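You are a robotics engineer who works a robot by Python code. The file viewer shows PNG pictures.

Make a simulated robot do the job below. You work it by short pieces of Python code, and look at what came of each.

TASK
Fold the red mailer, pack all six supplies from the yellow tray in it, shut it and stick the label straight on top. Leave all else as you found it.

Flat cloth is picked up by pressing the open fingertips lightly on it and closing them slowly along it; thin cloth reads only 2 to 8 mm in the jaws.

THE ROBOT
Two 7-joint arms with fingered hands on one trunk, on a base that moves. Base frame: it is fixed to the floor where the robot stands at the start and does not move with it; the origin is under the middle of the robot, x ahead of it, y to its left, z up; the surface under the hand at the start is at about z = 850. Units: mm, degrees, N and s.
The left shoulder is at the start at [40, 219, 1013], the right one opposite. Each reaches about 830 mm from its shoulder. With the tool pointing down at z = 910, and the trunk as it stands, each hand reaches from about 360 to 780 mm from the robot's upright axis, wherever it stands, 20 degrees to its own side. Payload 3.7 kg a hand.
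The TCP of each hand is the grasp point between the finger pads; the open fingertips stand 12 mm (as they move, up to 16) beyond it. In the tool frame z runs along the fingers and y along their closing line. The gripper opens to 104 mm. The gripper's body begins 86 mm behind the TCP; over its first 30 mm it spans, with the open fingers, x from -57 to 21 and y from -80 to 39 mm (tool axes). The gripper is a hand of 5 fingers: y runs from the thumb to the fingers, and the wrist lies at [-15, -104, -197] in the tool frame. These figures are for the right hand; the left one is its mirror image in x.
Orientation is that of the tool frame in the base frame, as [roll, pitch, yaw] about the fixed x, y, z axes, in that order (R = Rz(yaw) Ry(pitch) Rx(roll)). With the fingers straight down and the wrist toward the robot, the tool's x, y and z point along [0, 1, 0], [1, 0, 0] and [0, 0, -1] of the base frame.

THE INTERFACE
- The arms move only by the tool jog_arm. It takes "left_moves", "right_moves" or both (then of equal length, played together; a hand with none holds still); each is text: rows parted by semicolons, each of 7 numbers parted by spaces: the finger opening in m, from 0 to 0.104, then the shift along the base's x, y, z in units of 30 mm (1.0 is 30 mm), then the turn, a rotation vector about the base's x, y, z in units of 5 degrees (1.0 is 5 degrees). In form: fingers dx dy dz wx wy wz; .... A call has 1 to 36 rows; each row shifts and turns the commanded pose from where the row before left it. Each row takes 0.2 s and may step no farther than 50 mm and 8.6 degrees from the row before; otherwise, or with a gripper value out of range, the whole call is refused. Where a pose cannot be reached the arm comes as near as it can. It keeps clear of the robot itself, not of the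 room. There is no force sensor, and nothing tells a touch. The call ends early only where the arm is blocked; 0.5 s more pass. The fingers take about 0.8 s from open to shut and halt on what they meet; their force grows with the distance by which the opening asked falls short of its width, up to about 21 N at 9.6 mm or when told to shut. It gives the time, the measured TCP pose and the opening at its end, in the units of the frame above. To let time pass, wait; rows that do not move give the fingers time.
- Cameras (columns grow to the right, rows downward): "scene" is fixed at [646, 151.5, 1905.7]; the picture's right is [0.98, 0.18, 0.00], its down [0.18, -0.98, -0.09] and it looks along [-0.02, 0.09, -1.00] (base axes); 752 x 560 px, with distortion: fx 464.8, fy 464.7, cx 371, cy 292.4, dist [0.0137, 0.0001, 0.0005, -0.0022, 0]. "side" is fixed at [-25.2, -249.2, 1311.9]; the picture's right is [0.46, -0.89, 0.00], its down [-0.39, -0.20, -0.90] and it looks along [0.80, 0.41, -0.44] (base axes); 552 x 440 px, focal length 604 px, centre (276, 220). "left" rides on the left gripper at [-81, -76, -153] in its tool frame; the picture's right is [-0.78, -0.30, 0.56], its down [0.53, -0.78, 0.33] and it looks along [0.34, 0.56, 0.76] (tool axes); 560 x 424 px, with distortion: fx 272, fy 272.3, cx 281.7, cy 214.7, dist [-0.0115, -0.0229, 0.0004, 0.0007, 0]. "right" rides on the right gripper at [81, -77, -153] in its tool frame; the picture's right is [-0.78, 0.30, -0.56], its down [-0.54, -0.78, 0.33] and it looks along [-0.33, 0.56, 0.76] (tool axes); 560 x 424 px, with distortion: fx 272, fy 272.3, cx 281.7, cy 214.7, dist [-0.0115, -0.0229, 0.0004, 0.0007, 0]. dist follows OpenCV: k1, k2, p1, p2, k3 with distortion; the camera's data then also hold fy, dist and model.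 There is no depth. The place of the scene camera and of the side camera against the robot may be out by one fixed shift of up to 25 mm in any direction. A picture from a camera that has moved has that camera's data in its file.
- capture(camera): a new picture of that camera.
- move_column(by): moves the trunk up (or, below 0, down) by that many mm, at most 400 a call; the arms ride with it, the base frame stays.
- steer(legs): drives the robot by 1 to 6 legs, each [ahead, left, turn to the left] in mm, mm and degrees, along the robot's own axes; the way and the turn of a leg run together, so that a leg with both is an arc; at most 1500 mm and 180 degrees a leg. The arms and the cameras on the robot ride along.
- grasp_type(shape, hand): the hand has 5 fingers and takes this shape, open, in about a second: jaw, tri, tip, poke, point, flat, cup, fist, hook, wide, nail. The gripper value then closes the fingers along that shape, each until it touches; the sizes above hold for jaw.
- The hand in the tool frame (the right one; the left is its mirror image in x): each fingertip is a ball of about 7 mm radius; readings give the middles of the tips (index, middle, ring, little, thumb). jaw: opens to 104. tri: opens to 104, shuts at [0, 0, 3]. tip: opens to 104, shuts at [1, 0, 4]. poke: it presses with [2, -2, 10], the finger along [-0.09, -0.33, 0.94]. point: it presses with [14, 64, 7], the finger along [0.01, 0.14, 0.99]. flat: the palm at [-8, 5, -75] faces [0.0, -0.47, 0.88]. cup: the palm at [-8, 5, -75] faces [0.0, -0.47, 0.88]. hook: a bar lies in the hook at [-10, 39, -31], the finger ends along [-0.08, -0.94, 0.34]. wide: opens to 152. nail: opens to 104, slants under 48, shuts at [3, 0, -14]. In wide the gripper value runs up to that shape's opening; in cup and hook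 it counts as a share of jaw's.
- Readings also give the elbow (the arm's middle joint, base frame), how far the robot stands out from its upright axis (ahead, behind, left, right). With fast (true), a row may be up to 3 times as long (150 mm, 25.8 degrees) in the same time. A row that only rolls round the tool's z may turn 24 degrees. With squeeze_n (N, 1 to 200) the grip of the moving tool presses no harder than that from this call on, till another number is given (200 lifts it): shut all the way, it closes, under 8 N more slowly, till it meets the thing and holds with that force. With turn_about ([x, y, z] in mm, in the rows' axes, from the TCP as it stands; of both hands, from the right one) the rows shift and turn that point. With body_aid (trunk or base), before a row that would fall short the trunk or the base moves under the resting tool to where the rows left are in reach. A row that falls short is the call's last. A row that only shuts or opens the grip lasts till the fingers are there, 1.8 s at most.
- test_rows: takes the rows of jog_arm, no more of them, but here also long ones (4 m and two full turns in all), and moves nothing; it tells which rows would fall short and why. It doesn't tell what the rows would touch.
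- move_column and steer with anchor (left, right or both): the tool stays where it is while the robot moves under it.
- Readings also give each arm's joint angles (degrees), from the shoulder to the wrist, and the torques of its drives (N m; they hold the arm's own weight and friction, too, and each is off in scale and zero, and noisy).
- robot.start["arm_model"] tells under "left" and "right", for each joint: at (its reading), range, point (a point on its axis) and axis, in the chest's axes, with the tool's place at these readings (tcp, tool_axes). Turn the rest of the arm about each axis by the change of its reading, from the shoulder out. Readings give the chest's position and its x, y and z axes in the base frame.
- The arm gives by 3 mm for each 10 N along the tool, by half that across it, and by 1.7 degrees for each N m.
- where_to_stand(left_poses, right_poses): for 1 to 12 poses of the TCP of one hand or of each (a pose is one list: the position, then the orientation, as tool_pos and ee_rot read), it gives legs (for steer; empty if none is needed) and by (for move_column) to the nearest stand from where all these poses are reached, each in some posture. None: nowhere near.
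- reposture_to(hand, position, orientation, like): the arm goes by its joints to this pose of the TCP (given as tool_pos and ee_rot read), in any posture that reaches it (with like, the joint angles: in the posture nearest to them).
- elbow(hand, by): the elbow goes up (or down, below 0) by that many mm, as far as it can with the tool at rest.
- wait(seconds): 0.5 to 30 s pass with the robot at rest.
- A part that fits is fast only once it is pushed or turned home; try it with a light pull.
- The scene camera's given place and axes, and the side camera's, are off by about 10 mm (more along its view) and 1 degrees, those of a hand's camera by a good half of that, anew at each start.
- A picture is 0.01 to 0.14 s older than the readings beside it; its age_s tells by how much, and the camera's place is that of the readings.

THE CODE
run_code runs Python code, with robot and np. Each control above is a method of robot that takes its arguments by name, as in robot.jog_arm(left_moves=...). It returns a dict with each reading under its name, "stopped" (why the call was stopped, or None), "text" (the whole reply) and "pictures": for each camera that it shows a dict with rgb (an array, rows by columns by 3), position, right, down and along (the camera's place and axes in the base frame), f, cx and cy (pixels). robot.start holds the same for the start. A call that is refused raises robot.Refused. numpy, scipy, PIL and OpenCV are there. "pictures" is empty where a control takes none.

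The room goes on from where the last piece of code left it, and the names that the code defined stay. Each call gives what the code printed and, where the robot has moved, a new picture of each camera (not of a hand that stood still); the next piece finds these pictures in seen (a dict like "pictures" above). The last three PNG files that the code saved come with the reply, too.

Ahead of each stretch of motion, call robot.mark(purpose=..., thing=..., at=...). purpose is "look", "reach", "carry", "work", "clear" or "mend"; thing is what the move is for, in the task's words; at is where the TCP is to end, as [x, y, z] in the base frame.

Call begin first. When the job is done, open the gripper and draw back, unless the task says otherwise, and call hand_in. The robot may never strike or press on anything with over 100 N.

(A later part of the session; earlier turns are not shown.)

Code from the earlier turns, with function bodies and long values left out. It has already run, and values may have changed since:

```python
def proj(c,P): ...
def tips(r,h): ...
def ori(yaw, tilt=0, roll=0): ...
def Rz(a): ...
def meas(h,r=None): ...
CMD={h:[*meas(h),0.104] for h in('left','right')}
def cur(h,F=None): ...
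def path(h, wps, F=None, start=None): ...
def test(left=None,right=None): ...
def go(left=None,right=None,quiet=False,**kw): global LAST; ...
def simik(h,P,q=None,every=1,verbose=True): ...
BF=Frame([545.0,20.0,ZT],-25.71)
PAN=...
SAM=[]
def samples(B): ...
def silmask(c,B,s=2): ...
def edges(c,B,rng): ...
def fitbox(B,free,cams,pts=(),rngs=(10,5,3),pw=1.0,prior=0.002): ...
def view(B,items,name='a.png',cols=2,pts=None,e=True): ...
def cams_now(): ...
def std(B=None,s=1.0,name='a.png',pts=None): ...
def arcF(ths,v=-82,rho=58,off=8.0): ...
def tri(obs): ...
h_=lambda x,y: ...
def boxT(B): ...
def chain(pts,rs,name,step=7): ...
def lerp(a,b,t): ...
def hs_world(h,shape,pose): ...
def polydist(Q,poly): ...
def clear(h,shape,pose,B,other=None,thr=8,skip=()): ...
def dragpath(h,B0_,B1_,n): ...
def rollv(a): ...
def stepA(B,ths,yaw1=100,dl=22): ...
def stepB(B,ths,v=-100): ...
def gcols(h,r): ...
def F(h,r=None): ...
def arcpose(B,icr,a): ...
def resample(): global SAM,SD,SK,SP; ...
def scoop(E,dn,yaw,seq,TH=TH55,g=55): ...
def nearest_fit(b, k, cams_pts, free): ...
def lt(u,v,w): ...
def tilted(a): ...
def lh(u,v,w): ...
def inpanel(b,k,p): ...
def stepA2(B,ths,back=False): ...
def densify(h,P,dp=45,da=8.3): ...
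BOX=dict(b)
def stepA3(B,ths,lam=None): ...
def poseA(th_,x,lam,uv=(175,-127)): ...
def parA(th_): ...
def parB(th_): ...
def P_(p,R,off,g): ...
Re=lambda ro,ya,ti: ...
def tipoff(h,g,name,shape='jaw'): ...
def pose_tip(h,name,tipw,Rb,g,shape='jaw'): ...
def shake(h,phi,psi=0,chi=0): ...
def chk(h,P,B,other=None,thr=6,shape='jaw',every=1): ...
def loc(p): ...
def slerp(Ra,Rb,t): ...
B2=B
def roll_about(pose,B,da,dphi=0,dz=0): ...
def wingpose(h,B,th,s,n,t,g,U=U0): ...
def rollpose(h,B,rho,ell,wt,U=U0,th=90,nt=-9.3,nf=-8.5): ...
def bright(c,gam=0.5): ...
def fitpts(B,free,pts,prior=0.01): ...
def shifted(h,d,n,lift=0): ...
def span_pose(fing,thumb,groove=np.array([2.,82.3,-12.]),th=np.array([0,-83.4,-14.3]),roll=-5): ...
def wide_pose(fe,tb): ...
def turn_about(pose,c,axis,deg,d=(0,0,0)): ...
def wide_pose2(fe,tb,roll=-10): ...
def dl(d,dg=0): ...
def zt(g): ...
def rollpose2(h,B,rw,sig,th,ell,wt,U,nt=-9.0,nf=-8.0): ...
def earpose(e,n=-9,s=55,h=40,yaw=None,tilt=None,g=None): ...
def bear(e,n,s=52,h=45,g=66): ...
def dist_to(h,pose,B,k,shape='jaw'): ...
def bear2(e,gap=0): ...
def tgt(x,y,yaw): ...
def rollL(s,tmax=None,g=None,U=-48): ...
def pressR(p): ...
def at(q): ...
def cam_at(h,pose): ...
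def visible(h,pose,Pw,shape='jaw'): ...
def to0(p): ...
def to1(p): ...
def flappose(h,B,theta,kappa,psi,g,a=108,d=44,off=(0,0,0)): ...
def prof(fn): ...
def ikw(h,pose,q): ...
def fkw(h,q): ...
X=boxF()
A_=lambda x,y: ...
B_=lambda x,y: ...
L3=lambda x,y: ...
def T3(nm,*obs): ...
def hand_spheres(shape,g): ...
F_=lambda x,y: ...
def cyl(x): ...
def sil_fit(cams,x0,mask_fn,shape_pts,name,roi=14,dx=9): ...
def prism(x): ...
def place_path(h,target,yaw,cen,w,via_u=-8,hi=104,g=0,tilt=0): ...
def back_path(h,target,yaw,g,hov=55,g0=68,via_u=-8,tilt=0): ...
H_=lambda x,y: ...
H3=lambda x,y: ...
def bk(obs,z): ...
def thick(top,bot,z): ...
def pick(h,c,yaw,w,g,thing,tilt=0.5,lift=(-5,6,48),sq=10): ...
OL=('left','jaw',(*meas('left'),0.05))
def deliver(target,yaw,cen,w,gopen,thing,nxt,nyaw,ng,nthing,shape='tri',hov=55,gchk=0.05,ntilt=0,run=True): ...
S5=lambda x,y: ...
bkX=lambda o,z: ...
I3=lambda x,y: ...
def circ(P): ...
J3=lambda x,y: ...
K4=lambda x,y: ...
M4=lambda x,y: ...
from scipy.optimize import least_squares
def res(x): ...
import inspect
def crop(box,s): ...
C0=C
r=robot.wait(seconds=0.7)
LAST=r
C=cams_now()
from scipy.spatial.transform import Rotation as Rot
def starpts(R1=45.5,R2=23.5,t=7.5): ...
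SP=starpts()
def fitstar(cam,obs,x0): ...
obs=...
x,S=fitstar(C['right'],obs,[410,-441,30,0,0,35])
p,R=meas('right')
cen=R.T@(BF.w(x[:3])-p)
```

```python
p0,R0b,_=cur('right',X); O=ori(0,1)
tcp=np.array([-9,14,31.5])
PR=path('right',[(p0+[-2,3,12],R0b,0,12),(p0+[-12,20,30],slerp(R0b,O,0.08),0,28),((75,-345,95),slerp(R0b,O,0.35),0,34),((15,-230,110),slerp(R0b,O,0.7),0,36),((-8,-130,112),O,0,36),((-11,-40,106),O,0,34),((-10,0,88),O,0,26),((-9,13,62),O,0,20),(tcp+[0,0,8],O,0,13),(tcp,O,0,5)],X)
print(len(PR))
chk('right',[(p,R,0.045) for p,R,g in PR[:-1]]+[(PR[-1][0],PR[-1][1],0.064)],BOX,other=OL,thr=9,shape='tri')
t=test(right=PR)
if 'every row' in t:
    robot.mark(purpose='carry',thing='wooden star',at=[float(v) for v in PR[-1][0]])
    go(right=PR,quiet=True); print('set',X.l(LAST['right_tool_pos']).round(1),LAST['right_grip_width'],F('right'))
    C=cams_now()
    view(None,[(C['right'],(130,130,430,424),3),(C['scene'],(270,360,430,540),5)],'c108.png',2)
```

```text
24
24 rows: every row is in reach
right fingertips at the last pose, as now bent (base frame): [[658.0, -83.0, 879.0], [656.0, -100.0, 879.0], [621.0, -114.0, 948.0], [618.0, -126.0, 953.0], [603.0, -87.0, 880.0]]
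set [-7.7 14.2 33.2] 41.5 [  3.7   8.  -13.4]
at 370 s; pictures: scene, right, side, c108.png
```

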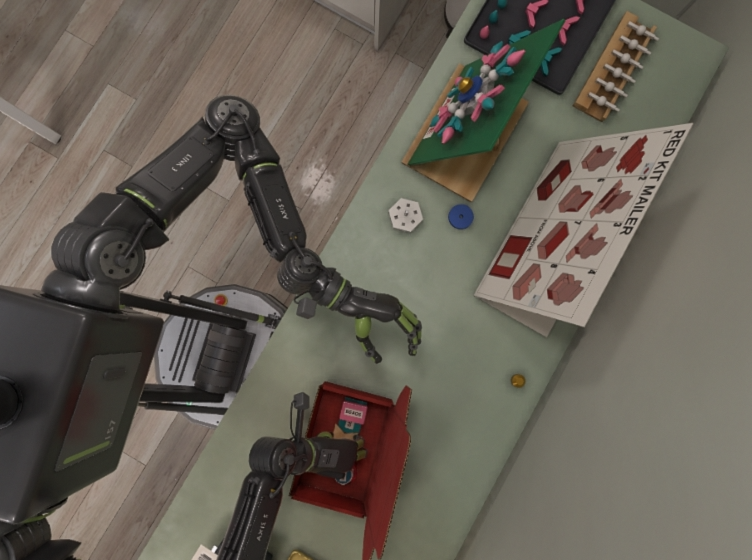

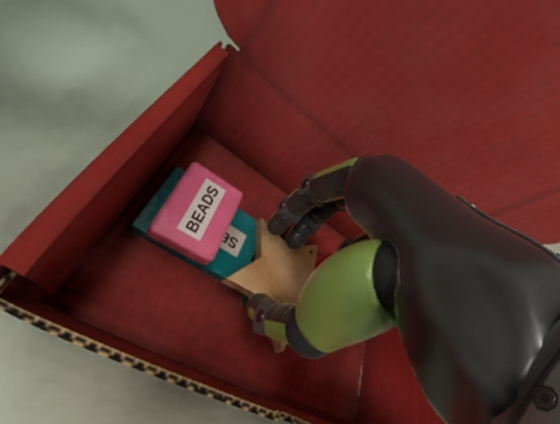

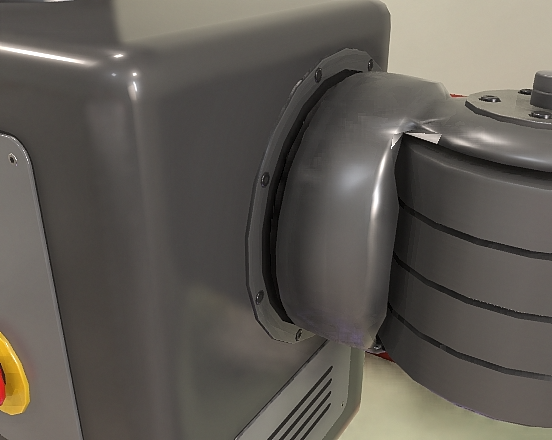

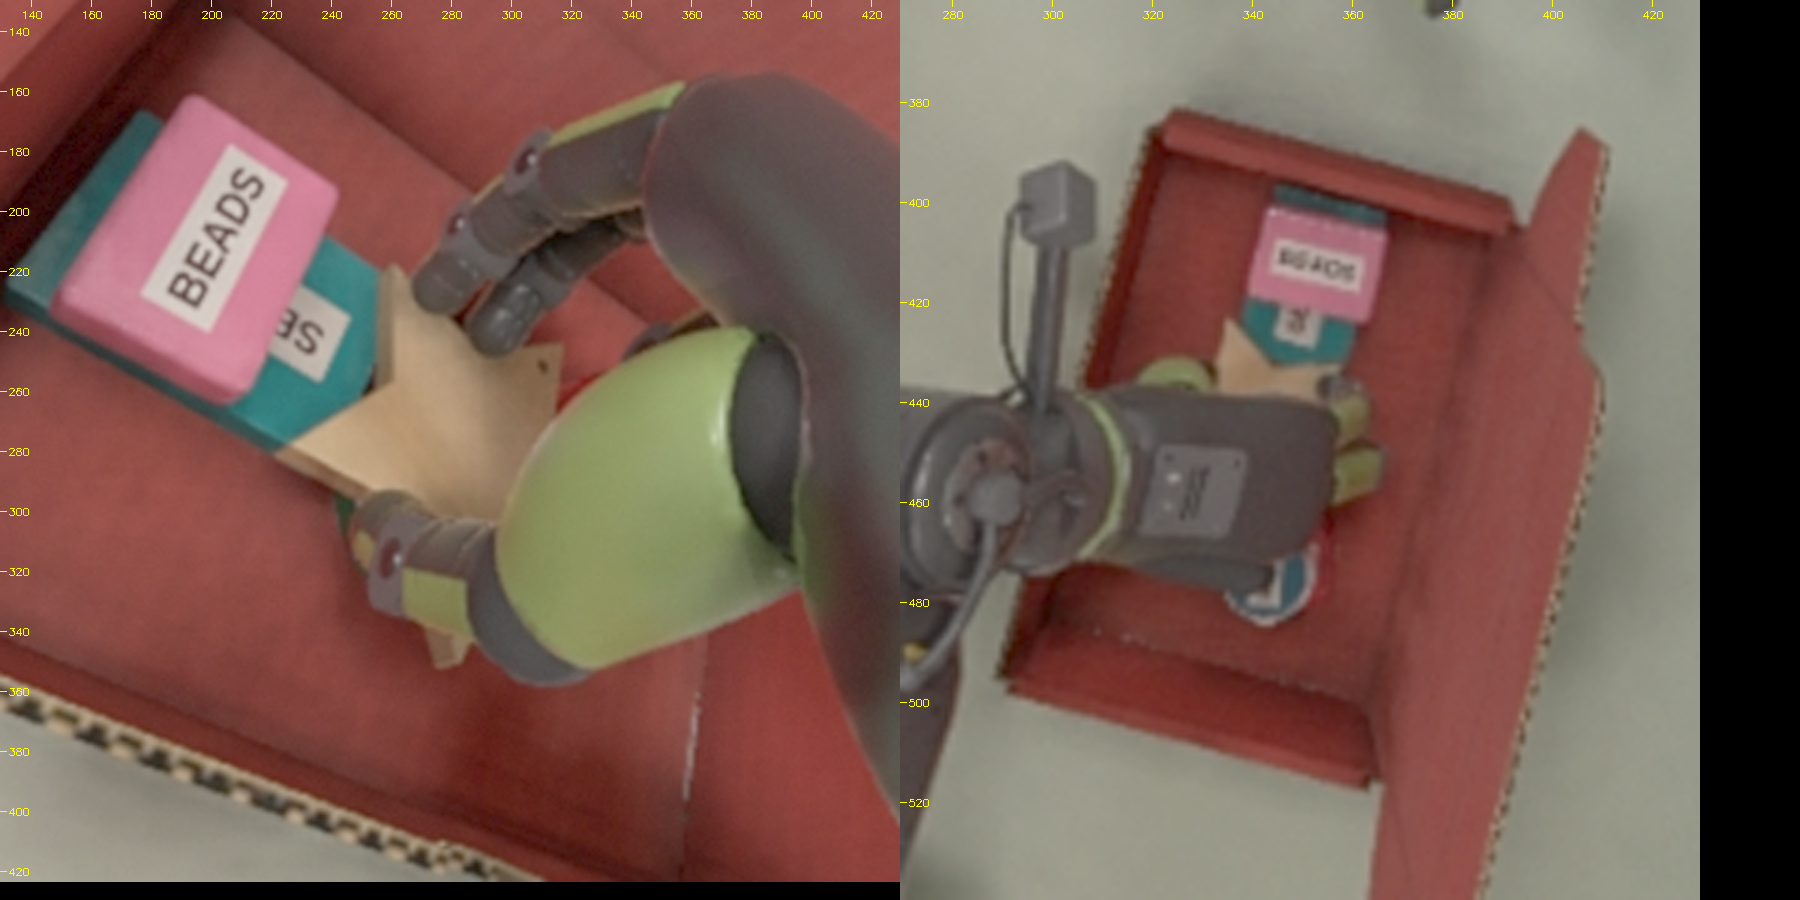

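```python
print(BOX); print(PAN if len(str(PAN))<3000 else list(PAN))
for h in ('left','right'):
    p,R,g=flappose(h,BOX,0,35,30,50); print(h,X.l(p).round(1),(X.R.T@R).round(2))
```

```text
{'fw': 86, 'bw': 86, 'lid': -1.5, 'tuck': 2, 'eFL': 90, 'eBL': 90, 'dL': 0.0, 'oL': 90, 'sL': 90, 'iL': 90, 'eFR': 90, 'eBR': 90, 'dR': 4, 'oR': 90, 'sR': 90, 'iR': 90, 'x': np.float64(135.63452030925635), 'y': np.float64(-70.75883180762172), 'yaw': np.float64(20.998787201877413), 'z': 0, 'rx': 0, 'ry': 0}
{'base': (None, [(-77.2, -118.8), (77.2, -118.8), (77.2, 118.8), (-77.2, 118.8)], None, None), 'fw': ('base', [(-77.2, 115.7), (-147.7, 115.7), (-147.7, 10), (-144, 9.5), (-139.5, 6), (-138, 0), (-139.5, -6), (-144, -9.5), (-147.7, -10), (-147.7, -115.7), (-77.2, -115.7)], (-77.2, 0), (0, 1)), 'bw': ('base', [(77.2, 115.7), (147.7, 115.7), (147.7, -115.7), (77.2, -115.7)], (77.2, 0), (0, -1)), 'lid': ('bw', [(147.7, 107.4), (297.6, 107.4), (297.6, -107.4), (147.7, -107.4)], (147.7, 0), (0, -1)), 'tuck': ('lid', [(297.6, 102.3), (344, 102.3), (354, 100), (360.5, 93), (362.8, 83), (362.8, -83), (360.5, -93), (354, -100), (344, -102.3), (297.6, -102.3)], (297.6, 0), (0, -1)), 'eFL': ('fw', [(-81.3, 115.7), (-81.3, 185), (-84, 187.6), (-130.2, 187.6), (-142, 164), (-144.7, 115.7)], (0, 115.7), (1, 0)), 'eBL': ('bw', [(81.3, 115.7), (81.3, 185), (84, 187.6), (130.2, 187.6), (142, 164), (144.7, 115.7)], (0, 115.7), (1, 0)), 'dL': ('lid', [(151, 107.4), (153.5, 118), (158.5, 128), (166, 137), (175, 145), (186, 153.5), (199, 161.5), (213.5, 169.2), (269.2, 169.2), (289.5, 107.4)], (0, 107.4), (1, 0)), 'oL': ('base', [(-77.6, 118.8), (-77.6, 189.7), (77.6, 189.7), (77.6, 118.8)], (0, 118.8), (1, 0)), 'sL': ('oL', [(-73.3, 189.7), (-73.3, 197.2), (73.3, 197.2), (73.3, 189.7)], (0, 189.7), (1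, 0)), 'iL': ('sL', [(-73.3, 197.2), (-71, 265.6), (71, 265.6), (73.3, 197.2)], (0, 197.2), (1, 0)), 'eFR': ('fw', [(-81.3, -115.7), (-81.3, -185), (-84, -187.6), (-130.2, -187.6), (-142, -164), (-144.7, -115.7)], (0, -115.7), (-1, 0)), 'eBR': ('bw', [(81.3, -115.7), (81.3, -185), (84, -187.6), (130.2, -187.6), (142, -164), (144.7, -115.7)], (0, -115.7), (-1, 0)), 'dR': ('lid', [(151, -107.4), (153.5, -118), (158.5, -128), (166, -137), (175, -145), (186, -153.5), (199, -161.5), (213.5, -169.2), (269.2, -169.2), (289.5, -107.4)], (0, -107.4), (-1, 0)), 'oR': ('base', [(-77.6, -118.8), (-77.6, -189.7), (77.6, -189.7), (77.6, -118.8)], (0, -118.8), (-1, 0)), 'sR': ('oR', [(-73.3, -189.7), (-73.3, -197.2), (73.3, -197.2), (73.3, -189.7)], (0, -189.7), (-1, 0)), 'iR': ('sR', [(-73.3, -197.2), (-71, -265.6), (71, -265.6), (73.3, -197.2)], (0, -197.2), (-1, 0))}
left [ 90.9 153.5 180.7] [[-0.08  0.84  0.53]
 [ 0.5   0.5  -0.71]
 [-0.86  0.21 -0.46]]
right [  90.9 -153.5  180.7] [[ 0.08  0.84  0.53]
 [ 0.5  -0.5   0.71]
 [ 0.86  0.21 -0.46]]
at 370 s; pictures: none, as the robot has not moved
```

```python
p0,R0b,_=cur('right',X)
pg,Rg,_=flappose('right',BOX,0,35,30,50); pa=X.l(pg-70*Rg[:,2]); Rgb=X.R.T@Rg
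st=(p0,R0b,64)
up=path('right',[(p0+[0,0,14],R0b,64,14),(np.array([-12,8,104]),R0b,64,40)],X,start=st)
P2=path('right',[((-14,-60,150),slerp(R0b,Rgb,0.3),60,42),((-2,-150,195),slerp(R0b,Rgb,0.7),55,42),((25,-200,215),slerp(R0b,Rgb,0.95),50,36),(pa,Rgb,50,25)],X,start=loc(up[-1]))
print(len(up),len(P2),pa)
chk('right',up+P2,BOX,other=('left','jaw',CMD['left']),thr=12,shape='tri')
t=test(right=up+P2)
o=simik('right',up+P2,every=3)
```

```text
3 12 [  53.66 -203.19  213.11]
15 rows: every row is in reach
right fingertips at the last pose, as now bent (base frame): [[700.0, -320.0, 1075.0], [696.0, -329.0, 1060.0], [628.0, -365.0, 1072.0], [622.0, -373.0, 1063.0], [653.0, -295.0, 1057.0]]
0 [122. -61.  46.] [  77.   23. -100.  109.   35.  -81.   95.] 0.0 0.0 [ 102. -391.  299.] [  27. -114.  241.]
3 [129. -89. 119.] [ 82.  33. -94. 120.  39. -82.  96.] 0.0 0.0 [ 103. -442.  331.] [  30. -159.  307.]
6 [ 155. -152.  161.] [ 69.  55. -79. 132.  31. -70.  99.] 0.0 0.0 [  54. -560.  303.] [  43. -267.  317.]
9 [ 188. -212.  195.] [ 49.  72. -60. 134.  24. -48. 109.] 0.0 0.0 [ -19. -641.  305.] [  59. -358.  305.]
12 [ 231. -249.  215.] [ 16.  73. -27. 127.  17. -31. 117.] 0.0 0.0 [ -62. -660.  276.] [  87. -407.  281.]
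14 [ 259. -241.  213.] [ 13.  61. -18. 121.  26. -32. 101.] 0.0 0.0 [ -61. -632.  219.] [ 111. -400.  270.]
at 370 s; pictures: scene, side
```

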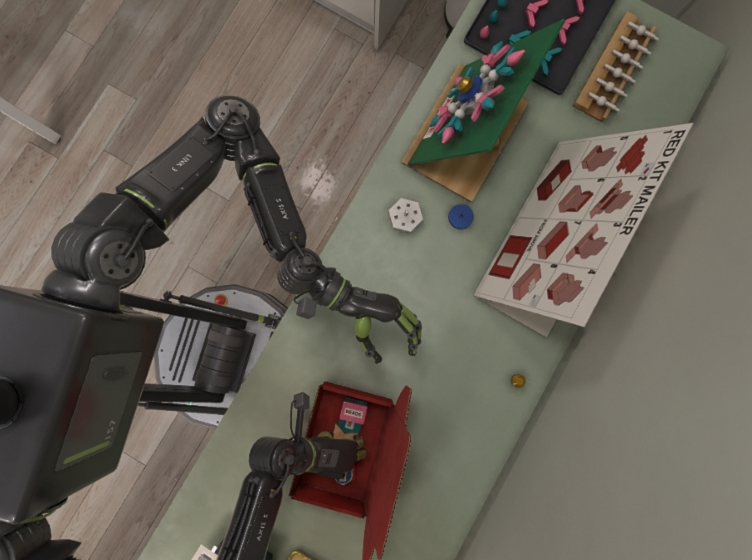

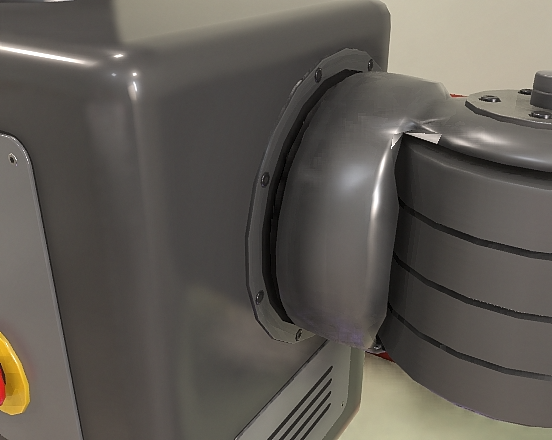

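```python
p,R,g=CMD['right']
robot.mark(purpose='clear',thing='wooden star',at=[float(v) for v in up[-1][0]])
go(right=[(p,R,0.064)],quiet=True)
robot.mark(purpose='reach',thing='right dust flap of the red mailer',at=[float(v) for v in pg])
go(right=up+P2)
C=cams_now()
view(BOX,[(C['right'],(0,0,560,424),1.7),(C['left'],(0,0,560,424),1.7),(C['scene'],(270,360,430,560),3.6)],'c109.png',2)
```

```text
t 375.4
left tcp [ 94.9 155.3 222.8] err [-1.3  0.  -0.4] [-0.1 -0.   0.1] g 49.0 q [ 30.  65. -41. 129.   8. -42. 126.]
right tcp [ 258.9 -244.1  213.5] err [ 0.4 -2.9  0.4] [ 0.1 -0.   0.2] g 50.0 q [ 73.  78. -92. 121. -10. -28. 156.]
at 375 s; pictures: scene, right, side, c109.png
```

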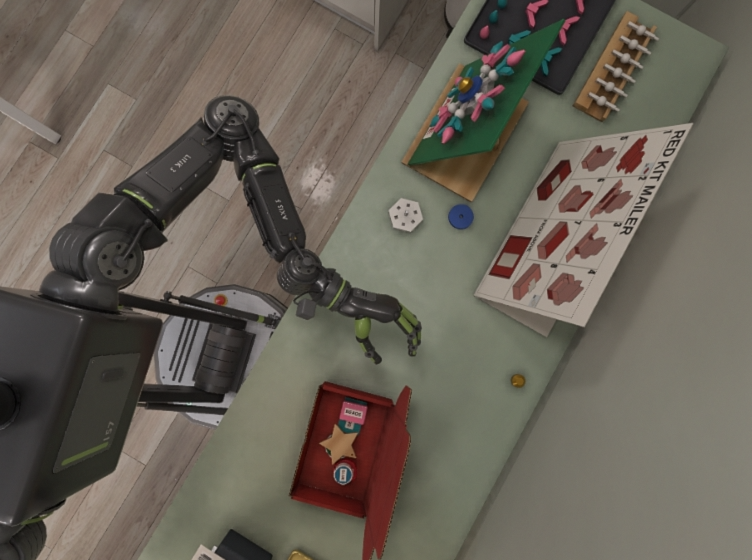

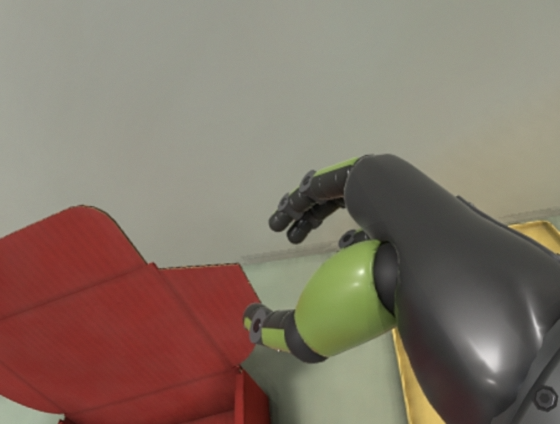

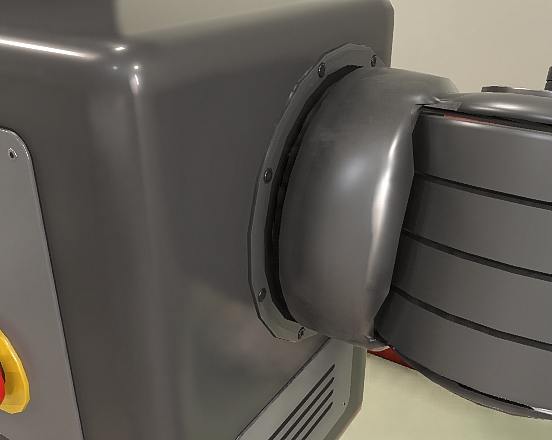

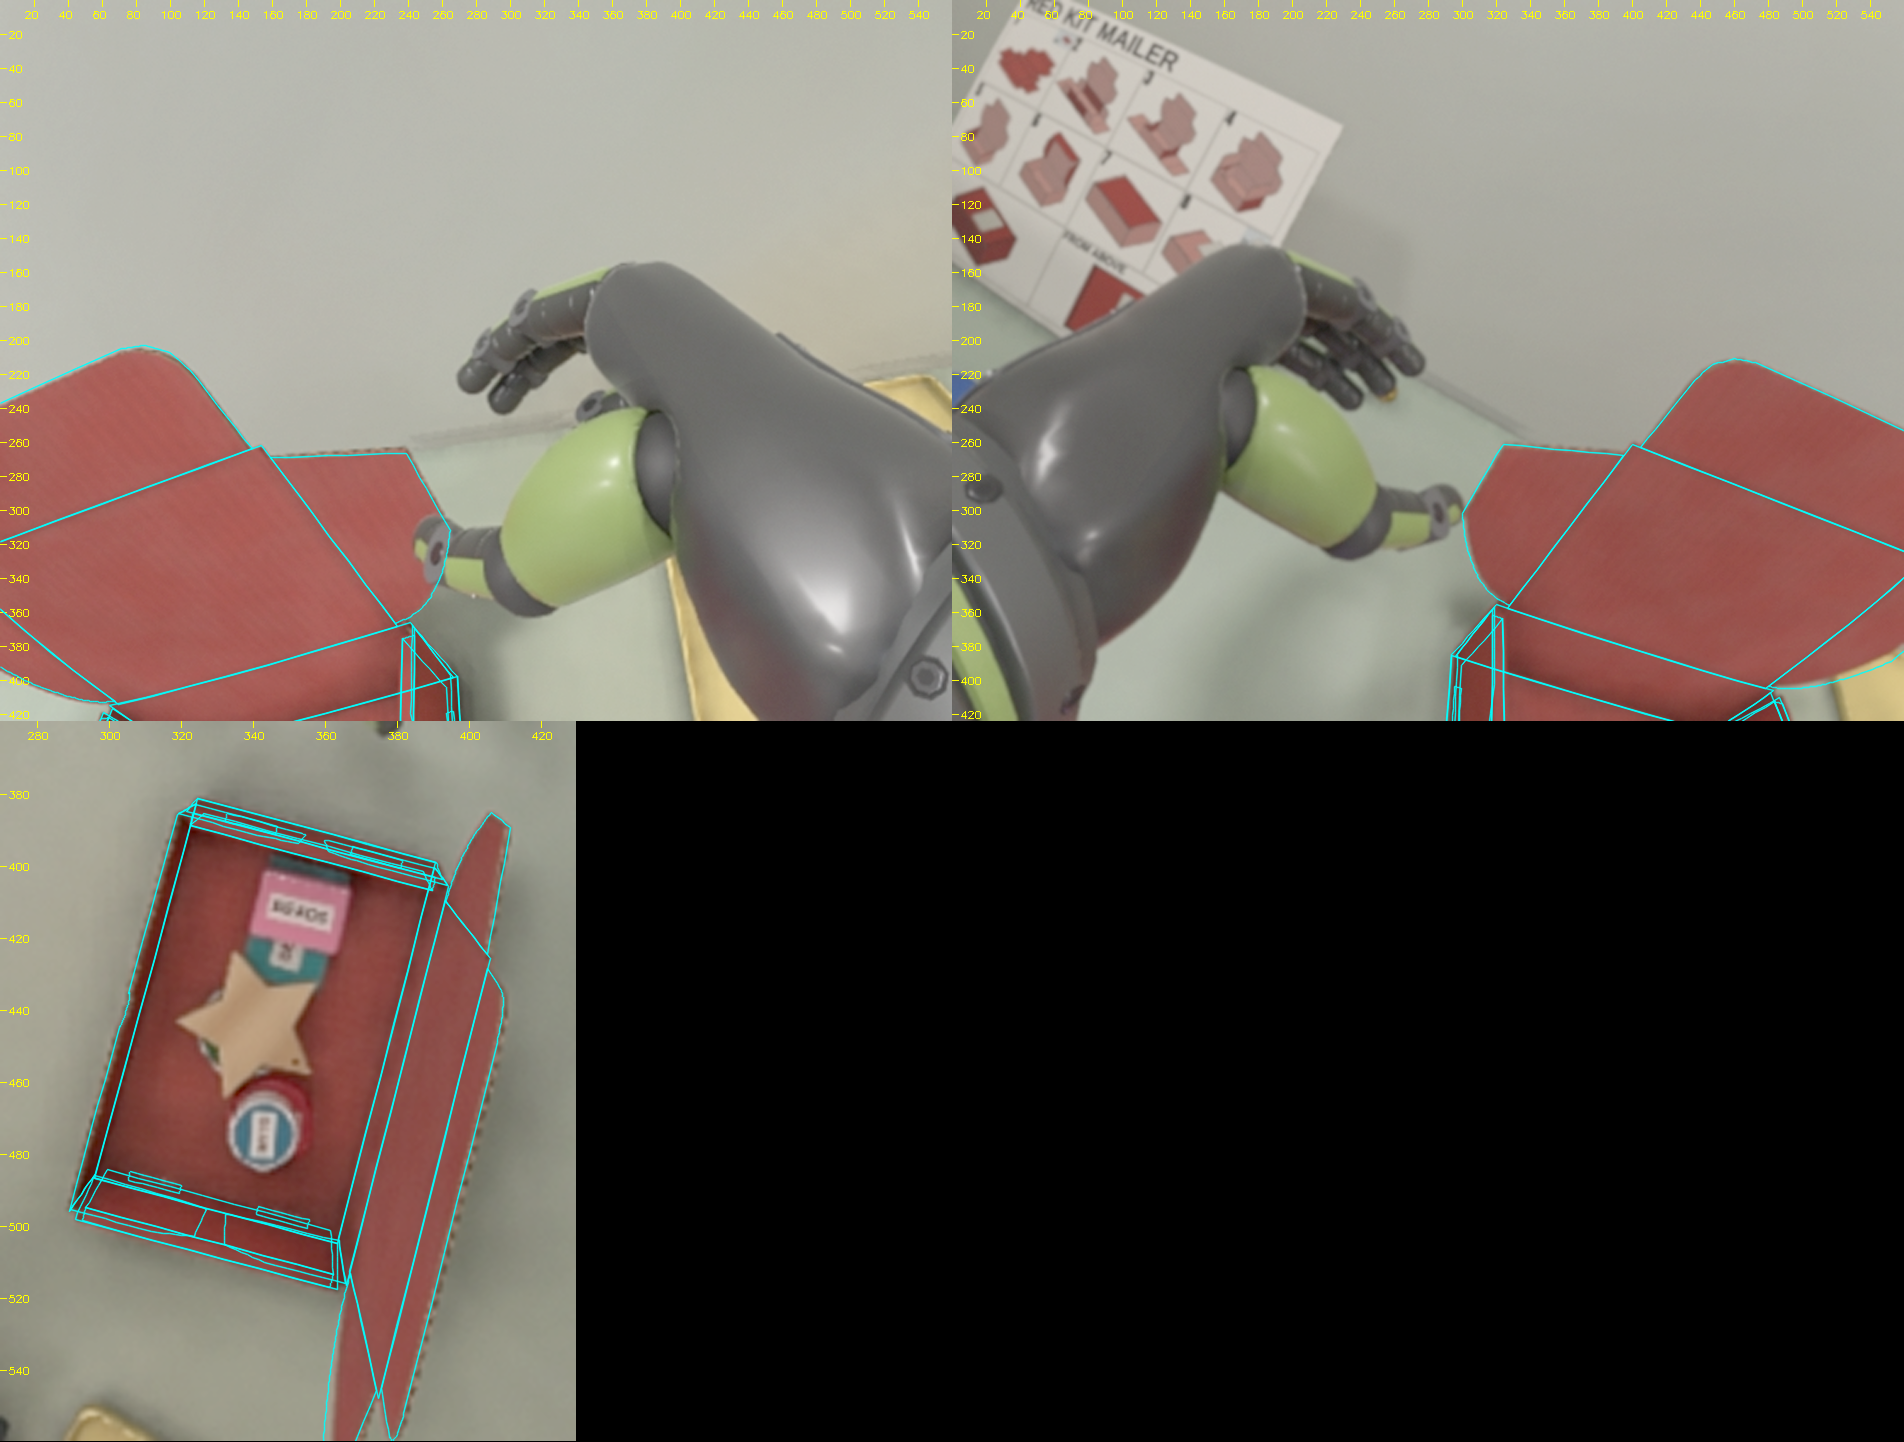

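```python
BOX=fitbox(BOX,['x','y','yaw','lid','dL','dR','tuck'],[C['scene'],C['right'],C['left']]) if False else BOX
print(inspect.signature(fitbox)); print([j['range'] for j in robot.start['arm_model']['right']['joints']] if 'joints' in robot.start['arm_model']['right'] else robot.start['arm_model']['right'].keys())
def fseq(h,B,seq,g=0,n=None):
    out=[];Bs=[]
    sg=1 if h=='left' else -1
    for (a,b) in zip(seq[:-1],seq[1:]):
        a=np.array(a,float);b=np.array(b,float)
        m=int(np.ceil(max(abs(b[0]-a[0])/10,abs(b[3]-a[3])/5,abs(b[2]-a[2])/6,1)))
        for i in range(1,m+1):
            th,ka,ps,li,ff,dn=a+(b-a)*i/m
            b2=dict(B);b2['lid']=li
            p,R,_=flappose(h,b2,th,ka,ps,g)
            out.append((p+X.R@np.array([0,-sg*ff,-dn]),R,g/1000)); b2['dL']=b2['dR']=th; Bs.append(b2)
    return out,Bs
SEQ=[(0,35,30,-1.5,0,0),(25,25,30,-1.5,1,0.5),(50,5,30,-1.5,2.5,1),(75,-12,30,-1,3.5,1),(103,-30,30,0,4.5,1),(103,-30,50,20,4.5,2),(103,-30,70,42,4.5,2)]
PP={}
for h in ('left','right'):
    pg,Rg,_=flappose(h,BOX,0 if h=='left' else 2,35,30,50)
    A=path(h,[(X.l(pg-20*Rg[:,2]),X.R.T@Rg,50,35),(X.l(pg),X.R.T@Rg,50,20)],X)
    Fq,Bs=fseq(h,BOX,SEQ)
    PP[h]=(A,Fq)
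    print(h,len(A),len(Fq))
    chk(h,A,BOX,thr=6,shape='jaw' if h=='left' else 'tri')
    chk(h,[(p,R,0.006) for p,R,g in Fq],Bs,thr=3,shape='jaw' if h=='left' else 'tri',every=2)
t=test(left=PP['left'][0]+PP['left'][1],right=PP['right'][0]+PP['right'][1])
for h in PP: simik(h,PP[h][0]+PP[h][1],every=4)
```

```text
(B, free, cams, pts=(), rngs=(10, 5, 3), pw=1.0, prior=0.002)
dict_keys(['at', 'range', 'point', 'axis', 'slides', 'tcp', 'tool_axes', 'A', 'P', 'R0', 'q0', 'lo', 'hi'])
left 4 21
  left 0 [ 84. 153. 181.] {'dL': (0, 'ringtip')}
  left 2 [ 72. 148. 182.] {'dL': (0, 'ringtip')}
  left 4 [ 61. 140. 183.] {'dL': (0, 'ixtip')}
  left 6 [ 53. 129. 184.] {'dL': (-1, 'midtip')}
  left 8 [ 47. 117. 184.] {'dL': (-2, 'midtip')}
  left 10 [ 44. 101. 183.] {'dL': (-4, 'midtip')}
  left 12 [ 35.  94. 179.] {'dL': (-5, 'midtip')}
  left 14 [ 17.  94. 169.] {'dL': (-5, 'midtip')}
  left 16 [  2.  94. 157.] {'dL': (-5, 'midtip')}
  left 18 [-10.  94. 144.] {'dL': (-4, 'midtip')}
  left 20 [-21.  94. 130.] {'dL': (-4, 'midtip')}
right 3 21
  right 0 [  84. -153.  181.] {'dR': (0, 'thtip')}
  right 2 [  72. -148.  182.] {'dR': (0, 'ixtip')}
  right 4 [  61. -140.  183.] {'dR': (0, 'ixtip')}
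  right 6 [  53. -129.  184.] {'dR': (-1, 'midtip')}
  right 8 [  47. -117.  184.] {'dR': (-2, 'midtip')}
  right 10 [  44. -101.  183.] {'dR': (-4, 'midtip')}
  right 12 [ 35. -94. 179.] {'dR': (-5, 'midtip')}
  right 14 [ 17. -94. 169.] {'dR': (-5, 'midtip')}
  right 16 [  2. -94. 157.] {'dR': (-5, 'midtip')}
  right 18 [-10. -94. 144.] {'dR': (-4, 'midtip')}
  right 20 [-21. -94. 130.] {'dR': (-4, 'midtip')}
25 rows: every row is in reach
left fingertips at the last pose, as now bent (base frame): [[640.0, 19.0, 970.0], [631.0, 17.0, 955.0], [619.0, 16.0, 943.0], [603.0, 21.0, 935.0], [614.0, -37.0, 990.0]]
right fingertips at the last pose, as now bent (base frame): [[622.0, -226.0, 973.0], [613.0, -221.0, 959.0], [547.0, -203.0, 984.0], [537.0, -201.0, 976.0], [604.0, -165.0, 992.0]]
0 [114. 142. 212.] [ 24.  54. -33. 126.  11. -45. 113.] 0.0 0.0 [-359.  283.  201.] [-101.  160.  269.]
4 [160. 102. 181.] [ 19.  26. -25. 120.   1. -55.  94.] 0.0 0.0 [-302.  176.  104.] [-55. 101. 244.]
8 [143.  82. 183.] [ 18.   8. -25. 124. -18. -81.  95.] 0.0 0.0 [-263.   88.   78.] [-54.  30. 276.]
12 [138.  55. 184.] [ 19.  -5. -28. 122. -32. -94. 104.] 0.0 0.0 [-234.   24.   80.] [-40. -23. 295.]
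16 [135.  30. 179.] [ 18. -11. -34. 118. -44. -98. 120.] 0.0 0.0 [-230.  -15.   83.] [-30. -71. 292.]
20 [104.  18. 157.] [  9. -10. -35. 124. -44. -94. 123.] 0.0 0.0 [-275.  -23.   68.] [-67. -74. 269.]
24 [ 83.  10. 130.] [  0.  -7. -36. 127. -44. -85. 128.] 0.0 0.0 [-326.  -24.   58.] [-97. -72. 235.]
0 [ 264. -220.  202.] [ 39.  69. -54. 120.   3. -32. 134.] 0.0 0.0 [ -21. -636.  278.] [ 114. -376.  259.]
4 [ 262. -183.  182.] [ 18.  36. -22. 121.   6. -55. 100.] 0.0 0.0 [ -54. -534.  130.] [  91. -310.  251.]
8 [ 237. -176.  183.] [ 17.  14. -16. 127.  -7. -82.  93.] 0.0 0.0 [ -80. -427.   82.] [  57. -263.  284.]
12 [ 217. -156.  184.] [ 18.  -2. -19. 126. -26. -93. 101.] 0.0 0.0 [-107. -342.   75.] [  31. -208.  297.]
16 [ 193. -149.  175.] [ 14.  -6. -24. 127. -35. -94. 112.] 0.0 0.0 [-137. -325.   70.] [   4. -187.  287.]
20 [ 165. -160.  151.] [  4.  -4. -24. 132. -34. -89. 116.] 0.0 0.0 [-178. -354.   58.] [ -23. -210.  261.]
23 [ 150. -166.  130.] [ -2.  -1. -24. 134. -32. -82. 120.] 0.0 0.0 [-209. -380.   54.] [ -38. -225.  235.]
at 375 s; pictures: scene, side
```

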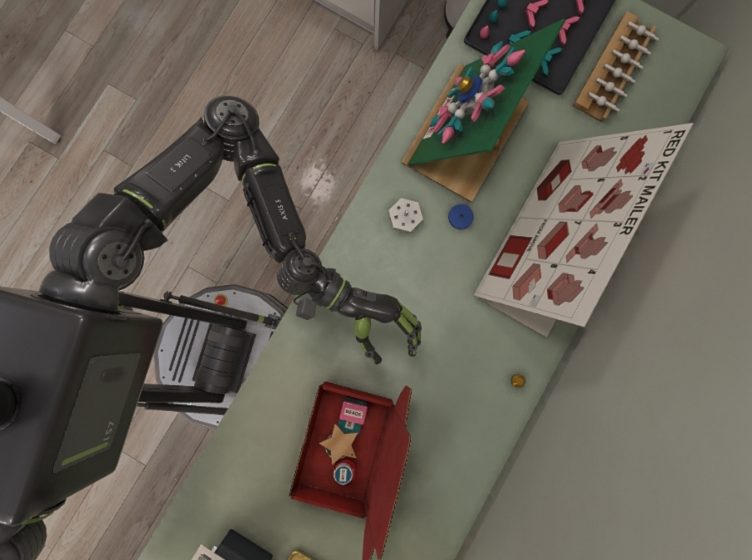

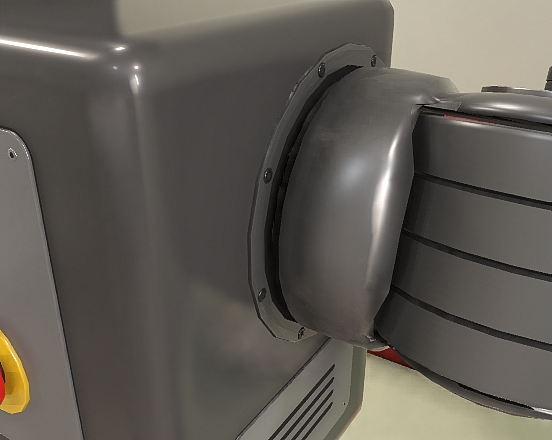

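```python
AL,FL=PP['left']; AR,FR=PP['right']
pg,Rg,_=flappose('right',BOX,2,35,30,50)
AR=path('right',[(X.l(pg-20*Rg[:,2]),X.R.T@Rg,50,17),(X.l(pg),X.R.T@Rg,50,20)],X)
print(len(AL),len(AR))
robot.mark(purpose='reach',thing='dust flaps of the red mailer',at=[float(v) for v in AR[-1][0]])
go(left=AL,right=AR,quiet=True)
F0={h:F(h) for h in ('left','right')}; print(F0)
go(left=[(*AL[-1][:2],0.0)],right=[(*AR[-1][:2],0.0)],squeeze_n=200,quiet=True)
print(LAST['left_grip_width'],LAST['right_grip_width'],LAST['left_fingertips'],LAST['right_fingertips'])
if max(LAST['left_grip_width'],LAST['right_grip_width'])<14:
    robot.mark(purpose='work',thing='dust flaps of the red mailer',at=[float(v) for v in FR[11][0]])
    go(left=FL[:6],right=FR[:6])
    print({h:F(h)-F0[h] for h in F0},BF.l(LAST['left_elbow']),BF.l(LAST['right_elbow']))
C=cams_now()
B1=dict(BOX,dL=50,dR=50)
view(B1,[(C['right'],(0,0,560,424),1.7),(C['left'],(0,0,560,424),1.7),(C['scene'],(270,340,430,560),3.3)],'c110.png',2)
```

```text
4 4
{'left': array([-0.9,  0.4,  1. ]), 'right': array([ 2.1,  1.6, -3. ])}
1.3 0.0 [[-6.5, 0.4, 2.7], [10.8, 0.2, 1.8], [26.8, 0.1, -0.6], [43.6, 0.9, -12.0], [-0.7, -12.9, 1.5]] [[7.2, 4.1, 3.1], [-9.4, 3.2, 3.8], [-24.9, -8.2, -61.2], [-36.1, -8.0, -66.6], [0.0, -10.0, 2.3]]
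t 381.9
left tcp [138.7  77.9 182.1] err [-1.9  2.5 -1.2] [0.1 0.1 0.4] g 1.9 q [ 35.  27. -47. 125.  -8. -93. 124.]
right tcp [ 238.  -180.2  183.9] err [ 1.  -4.1  0.6] [-0.2 -0.1 -0.2] g 0.7 q [ 69.  54. -84. 128.  10. -80. 154.]
{'left': array([ 4. , -4.6,  0.1]), 'right': array([-0.3,  4.8, -0.2])} [-241.21  197.4   141.6 ] [  51.86 -558.82  298.5 ]
at 382 s; pictures: scene, right, left, side, c110.png
```

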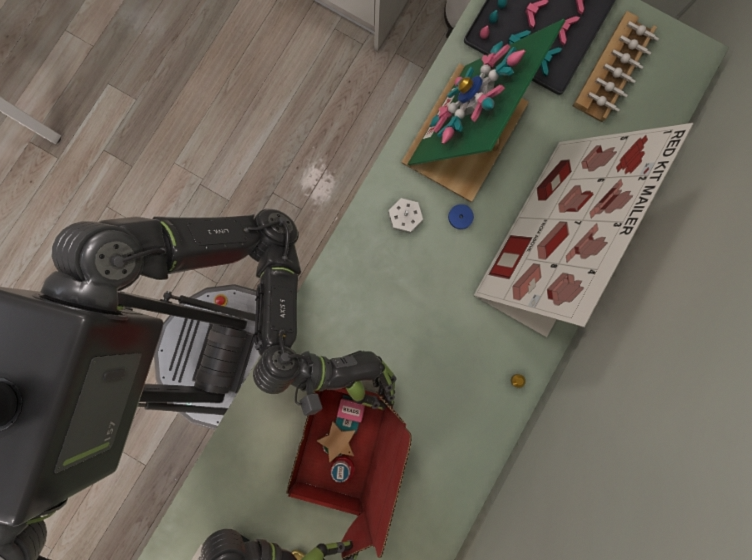

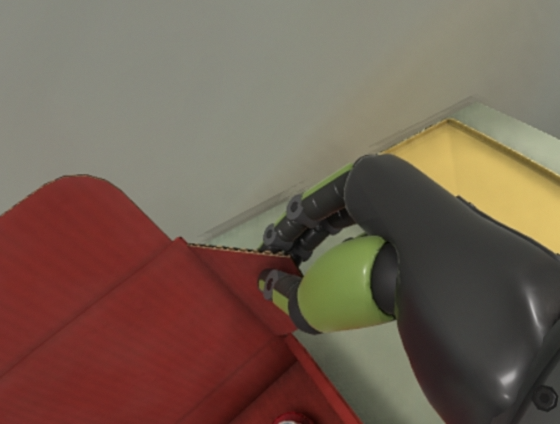

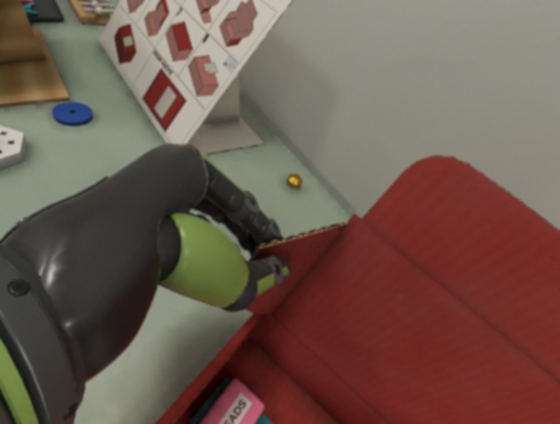

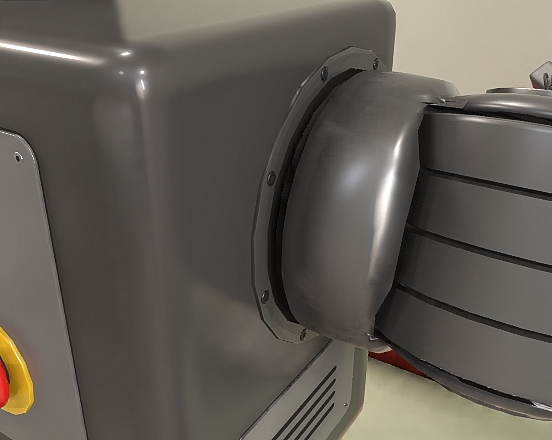

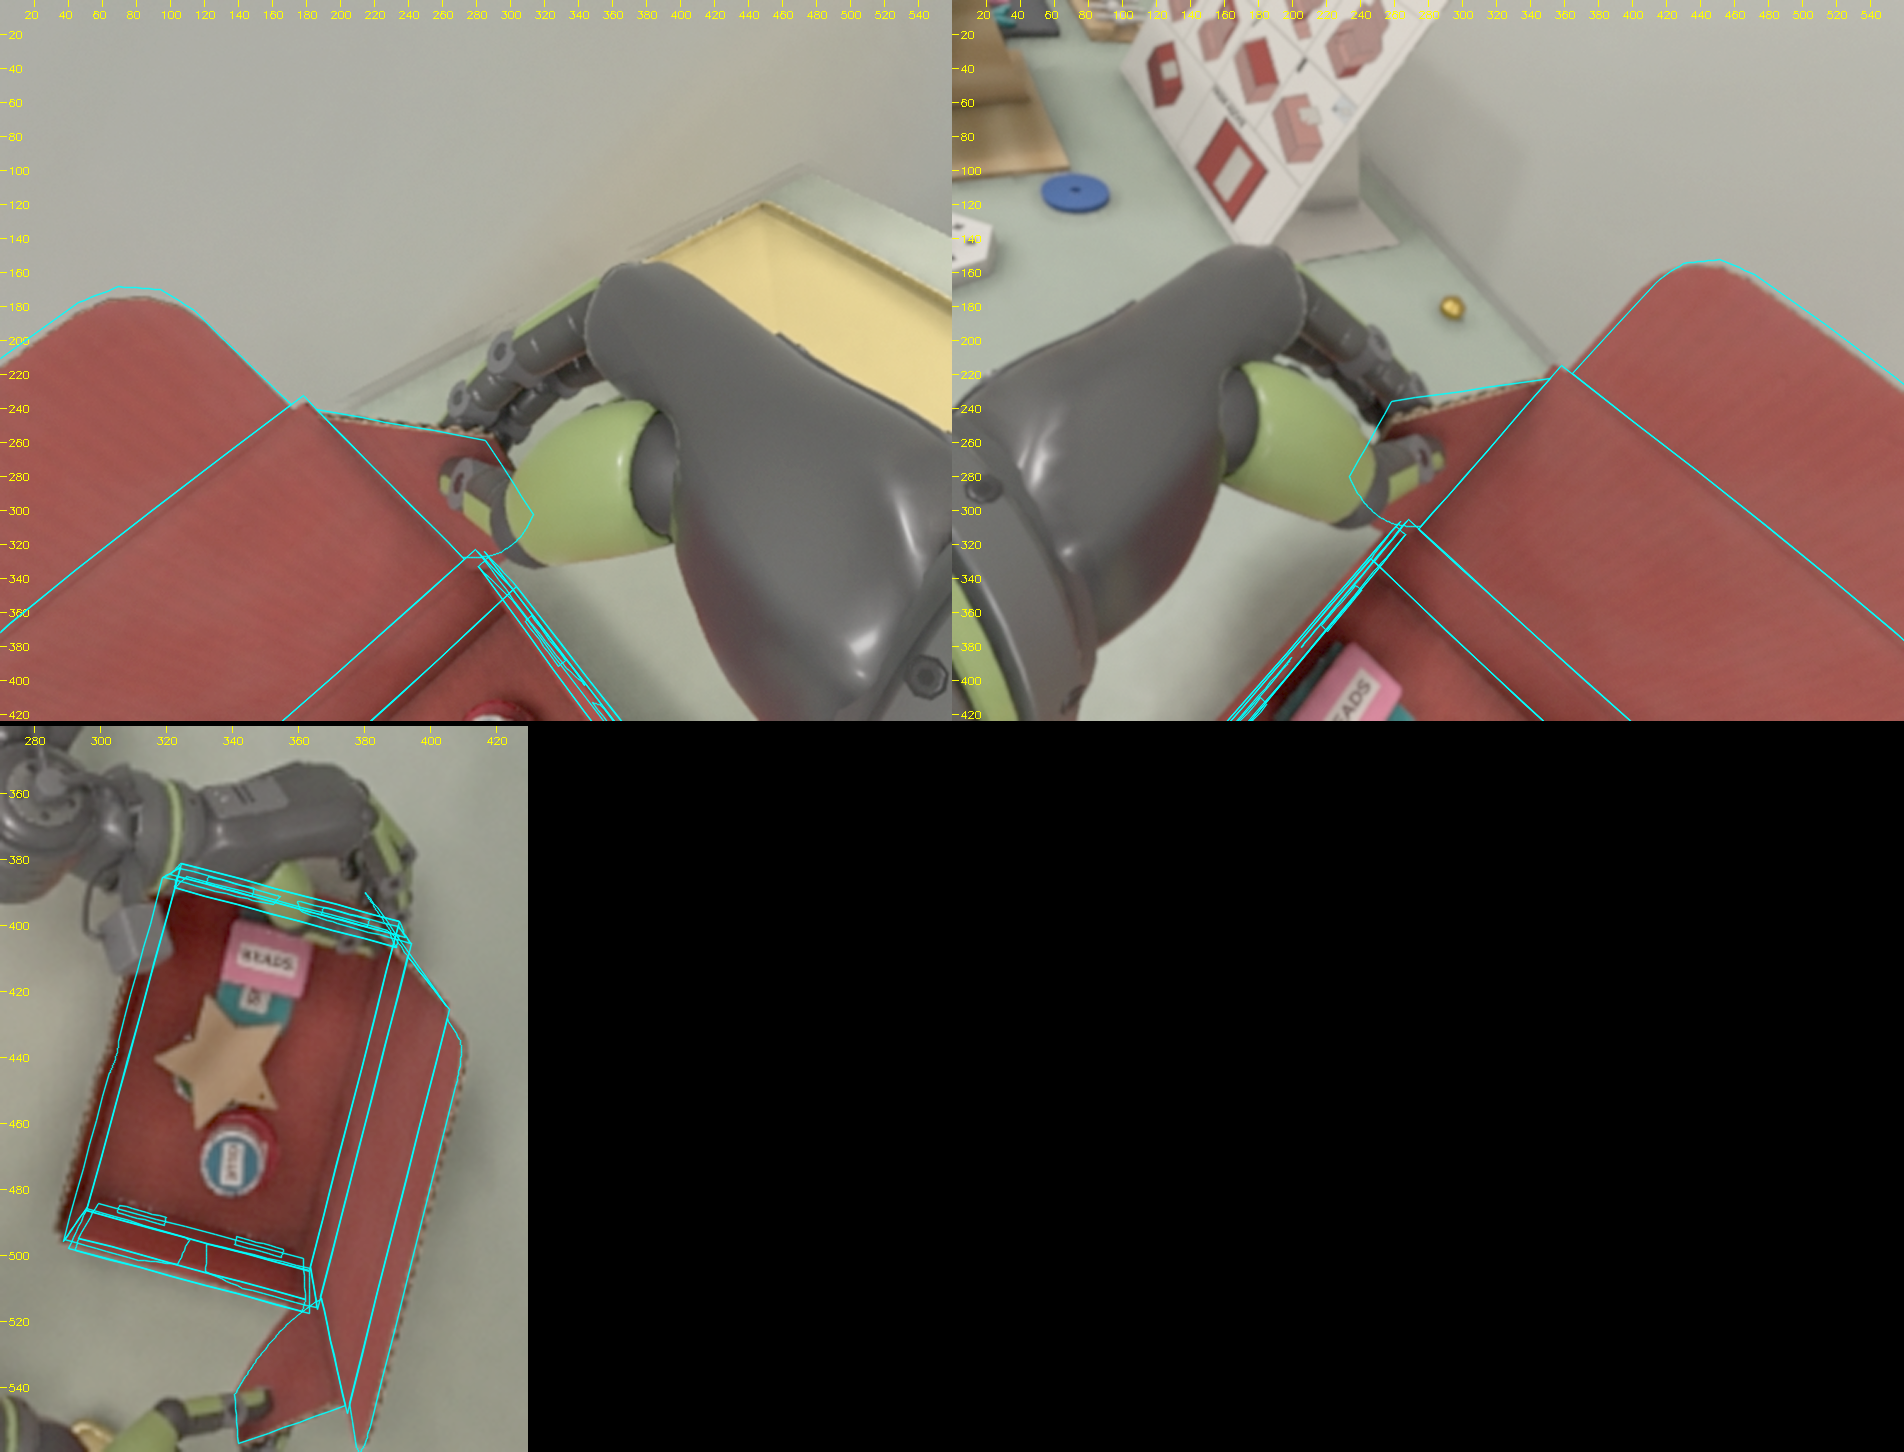

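```python
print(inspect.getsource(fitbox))
B2=fitbox(dict(B1,dL=58,dR=48),['x','y','yaw','lid','dL','dR','ry','tuck'],[C['scene'],C['right'],C['left']])
print({k:round(float(B2[k]),1) for k in ('x','y','yaw','lid','dL','dR','ry','tuck','bw')})
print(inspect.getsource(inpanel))
for h,k in (('left','dL'),('right','dR')):
    R,t=boxT(B2)[k]; L=(tips(LAST,h)-t)@R; L[:,0]-=147.7; L[:,1]=abs(L[:,1])-107.4; print(h,L.round(1).tolist(), ((meas(h)[0]-t)@R).round(1))
view(B2,[(C['right'],(0,100,560,424),1.7),(C['left'],(0,100,560,424),1.7),(C['scene'],(270,340,430,560),3.3)],'c111.png',2)
```

```text
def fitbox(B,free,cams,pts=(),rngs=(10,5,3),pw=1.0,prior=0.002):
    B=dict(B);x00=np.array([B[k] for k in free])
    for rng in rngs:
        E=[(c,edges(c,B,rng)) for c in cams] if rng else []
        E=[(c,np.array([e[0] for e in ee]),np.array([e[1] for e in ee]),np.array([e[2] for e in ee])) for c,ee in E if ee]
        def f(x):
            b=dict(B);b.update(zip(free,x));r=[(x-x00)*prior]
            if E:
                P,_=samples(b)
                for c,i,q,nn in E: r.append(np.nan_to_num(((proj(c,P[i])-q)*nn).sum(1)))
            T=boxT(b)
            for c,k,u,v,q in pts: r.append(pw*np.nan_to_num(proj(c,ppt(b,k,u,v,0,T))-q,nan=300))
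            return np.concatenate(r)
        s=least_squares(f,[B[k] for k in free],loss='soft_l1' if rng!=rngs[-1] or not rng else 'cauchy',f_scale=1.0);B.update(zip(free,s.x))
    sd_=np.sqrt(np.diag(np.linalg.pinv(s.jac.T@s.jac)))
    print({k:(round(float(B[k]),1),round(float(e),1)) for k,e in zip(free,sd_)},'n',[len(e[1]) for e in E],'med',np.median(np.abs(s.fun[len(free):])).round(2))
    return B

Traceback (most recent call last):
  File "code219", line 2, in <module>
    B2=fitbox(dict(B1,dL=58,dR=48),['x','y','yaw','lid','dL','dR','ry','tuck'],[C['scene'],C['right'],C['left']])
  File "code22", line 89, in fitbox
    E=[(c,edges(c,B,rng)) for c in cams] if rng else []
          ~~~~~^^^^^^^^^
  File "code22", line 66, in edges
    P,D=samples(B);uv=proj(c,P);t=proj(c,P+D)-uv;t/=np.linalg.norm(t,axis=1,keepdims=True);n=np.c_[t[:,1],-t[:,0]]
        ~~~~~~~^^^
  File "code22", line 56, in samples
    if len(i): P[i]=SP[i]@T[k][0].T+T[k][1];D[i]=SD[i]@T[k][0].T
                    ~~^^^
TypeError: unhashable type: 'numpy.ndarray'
at 382 s; pictures: none, as the robot has not moved
```

```python
import linecache
SP=np.array([[*s[1],0] for s in SAM])
B2=fitbox(dict(B1,dL=58,dR=48),['x','y','yaw','lid','dL','dR','ry','tuck'],[C['scene'],C['right'],C['left']])
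def pinchinfo(B):
    for h,k in (('left','dL'),('right','dR')):
        R,t=boxT(B)[k]; L=(tips(LAST,h)-t)@R; L[:,0]-=147.7; L[:,1]=abs(L[:,1])-107.4; print(h,L.round(1).tolist())
pinchinfo(B2)
view(B2,[(C['right'],(0,100,560,424),1.7),(C['left'],(0,100,560,424),1.7),(C['scene'],(270,340,430,560),3.3)],'c111.png',2)
```

```text
{'x': (127.8, 0.5), 'y': (-71.7, 0.3), 'yaw': (20.6, 0.2), 'lid': (-2.3, 0.5), 'dL': (58.1, 0.9), 'dR': (44.5, 1.0), 'ry': (1.2, 0.2), 'tuck': (2.6, 1.1)} n [102, 17, 35] med 0.27
left [[111.6, 40.2, -5.9], [99.1, 48.0, -6.5], [85.0, 58.9, -8.2], [75.7, 76.1, -10.4], [108.1, 43.8, 5.4]]
right [[116.8, 40.9, -3.4], [100.5, 48.6, -3.0], [119.2, 114.4, 17.1], [110.8, 124.9, 19.1], [108.5, 43.1, 8.0]]
at 382 s; pictures: c111.png
```

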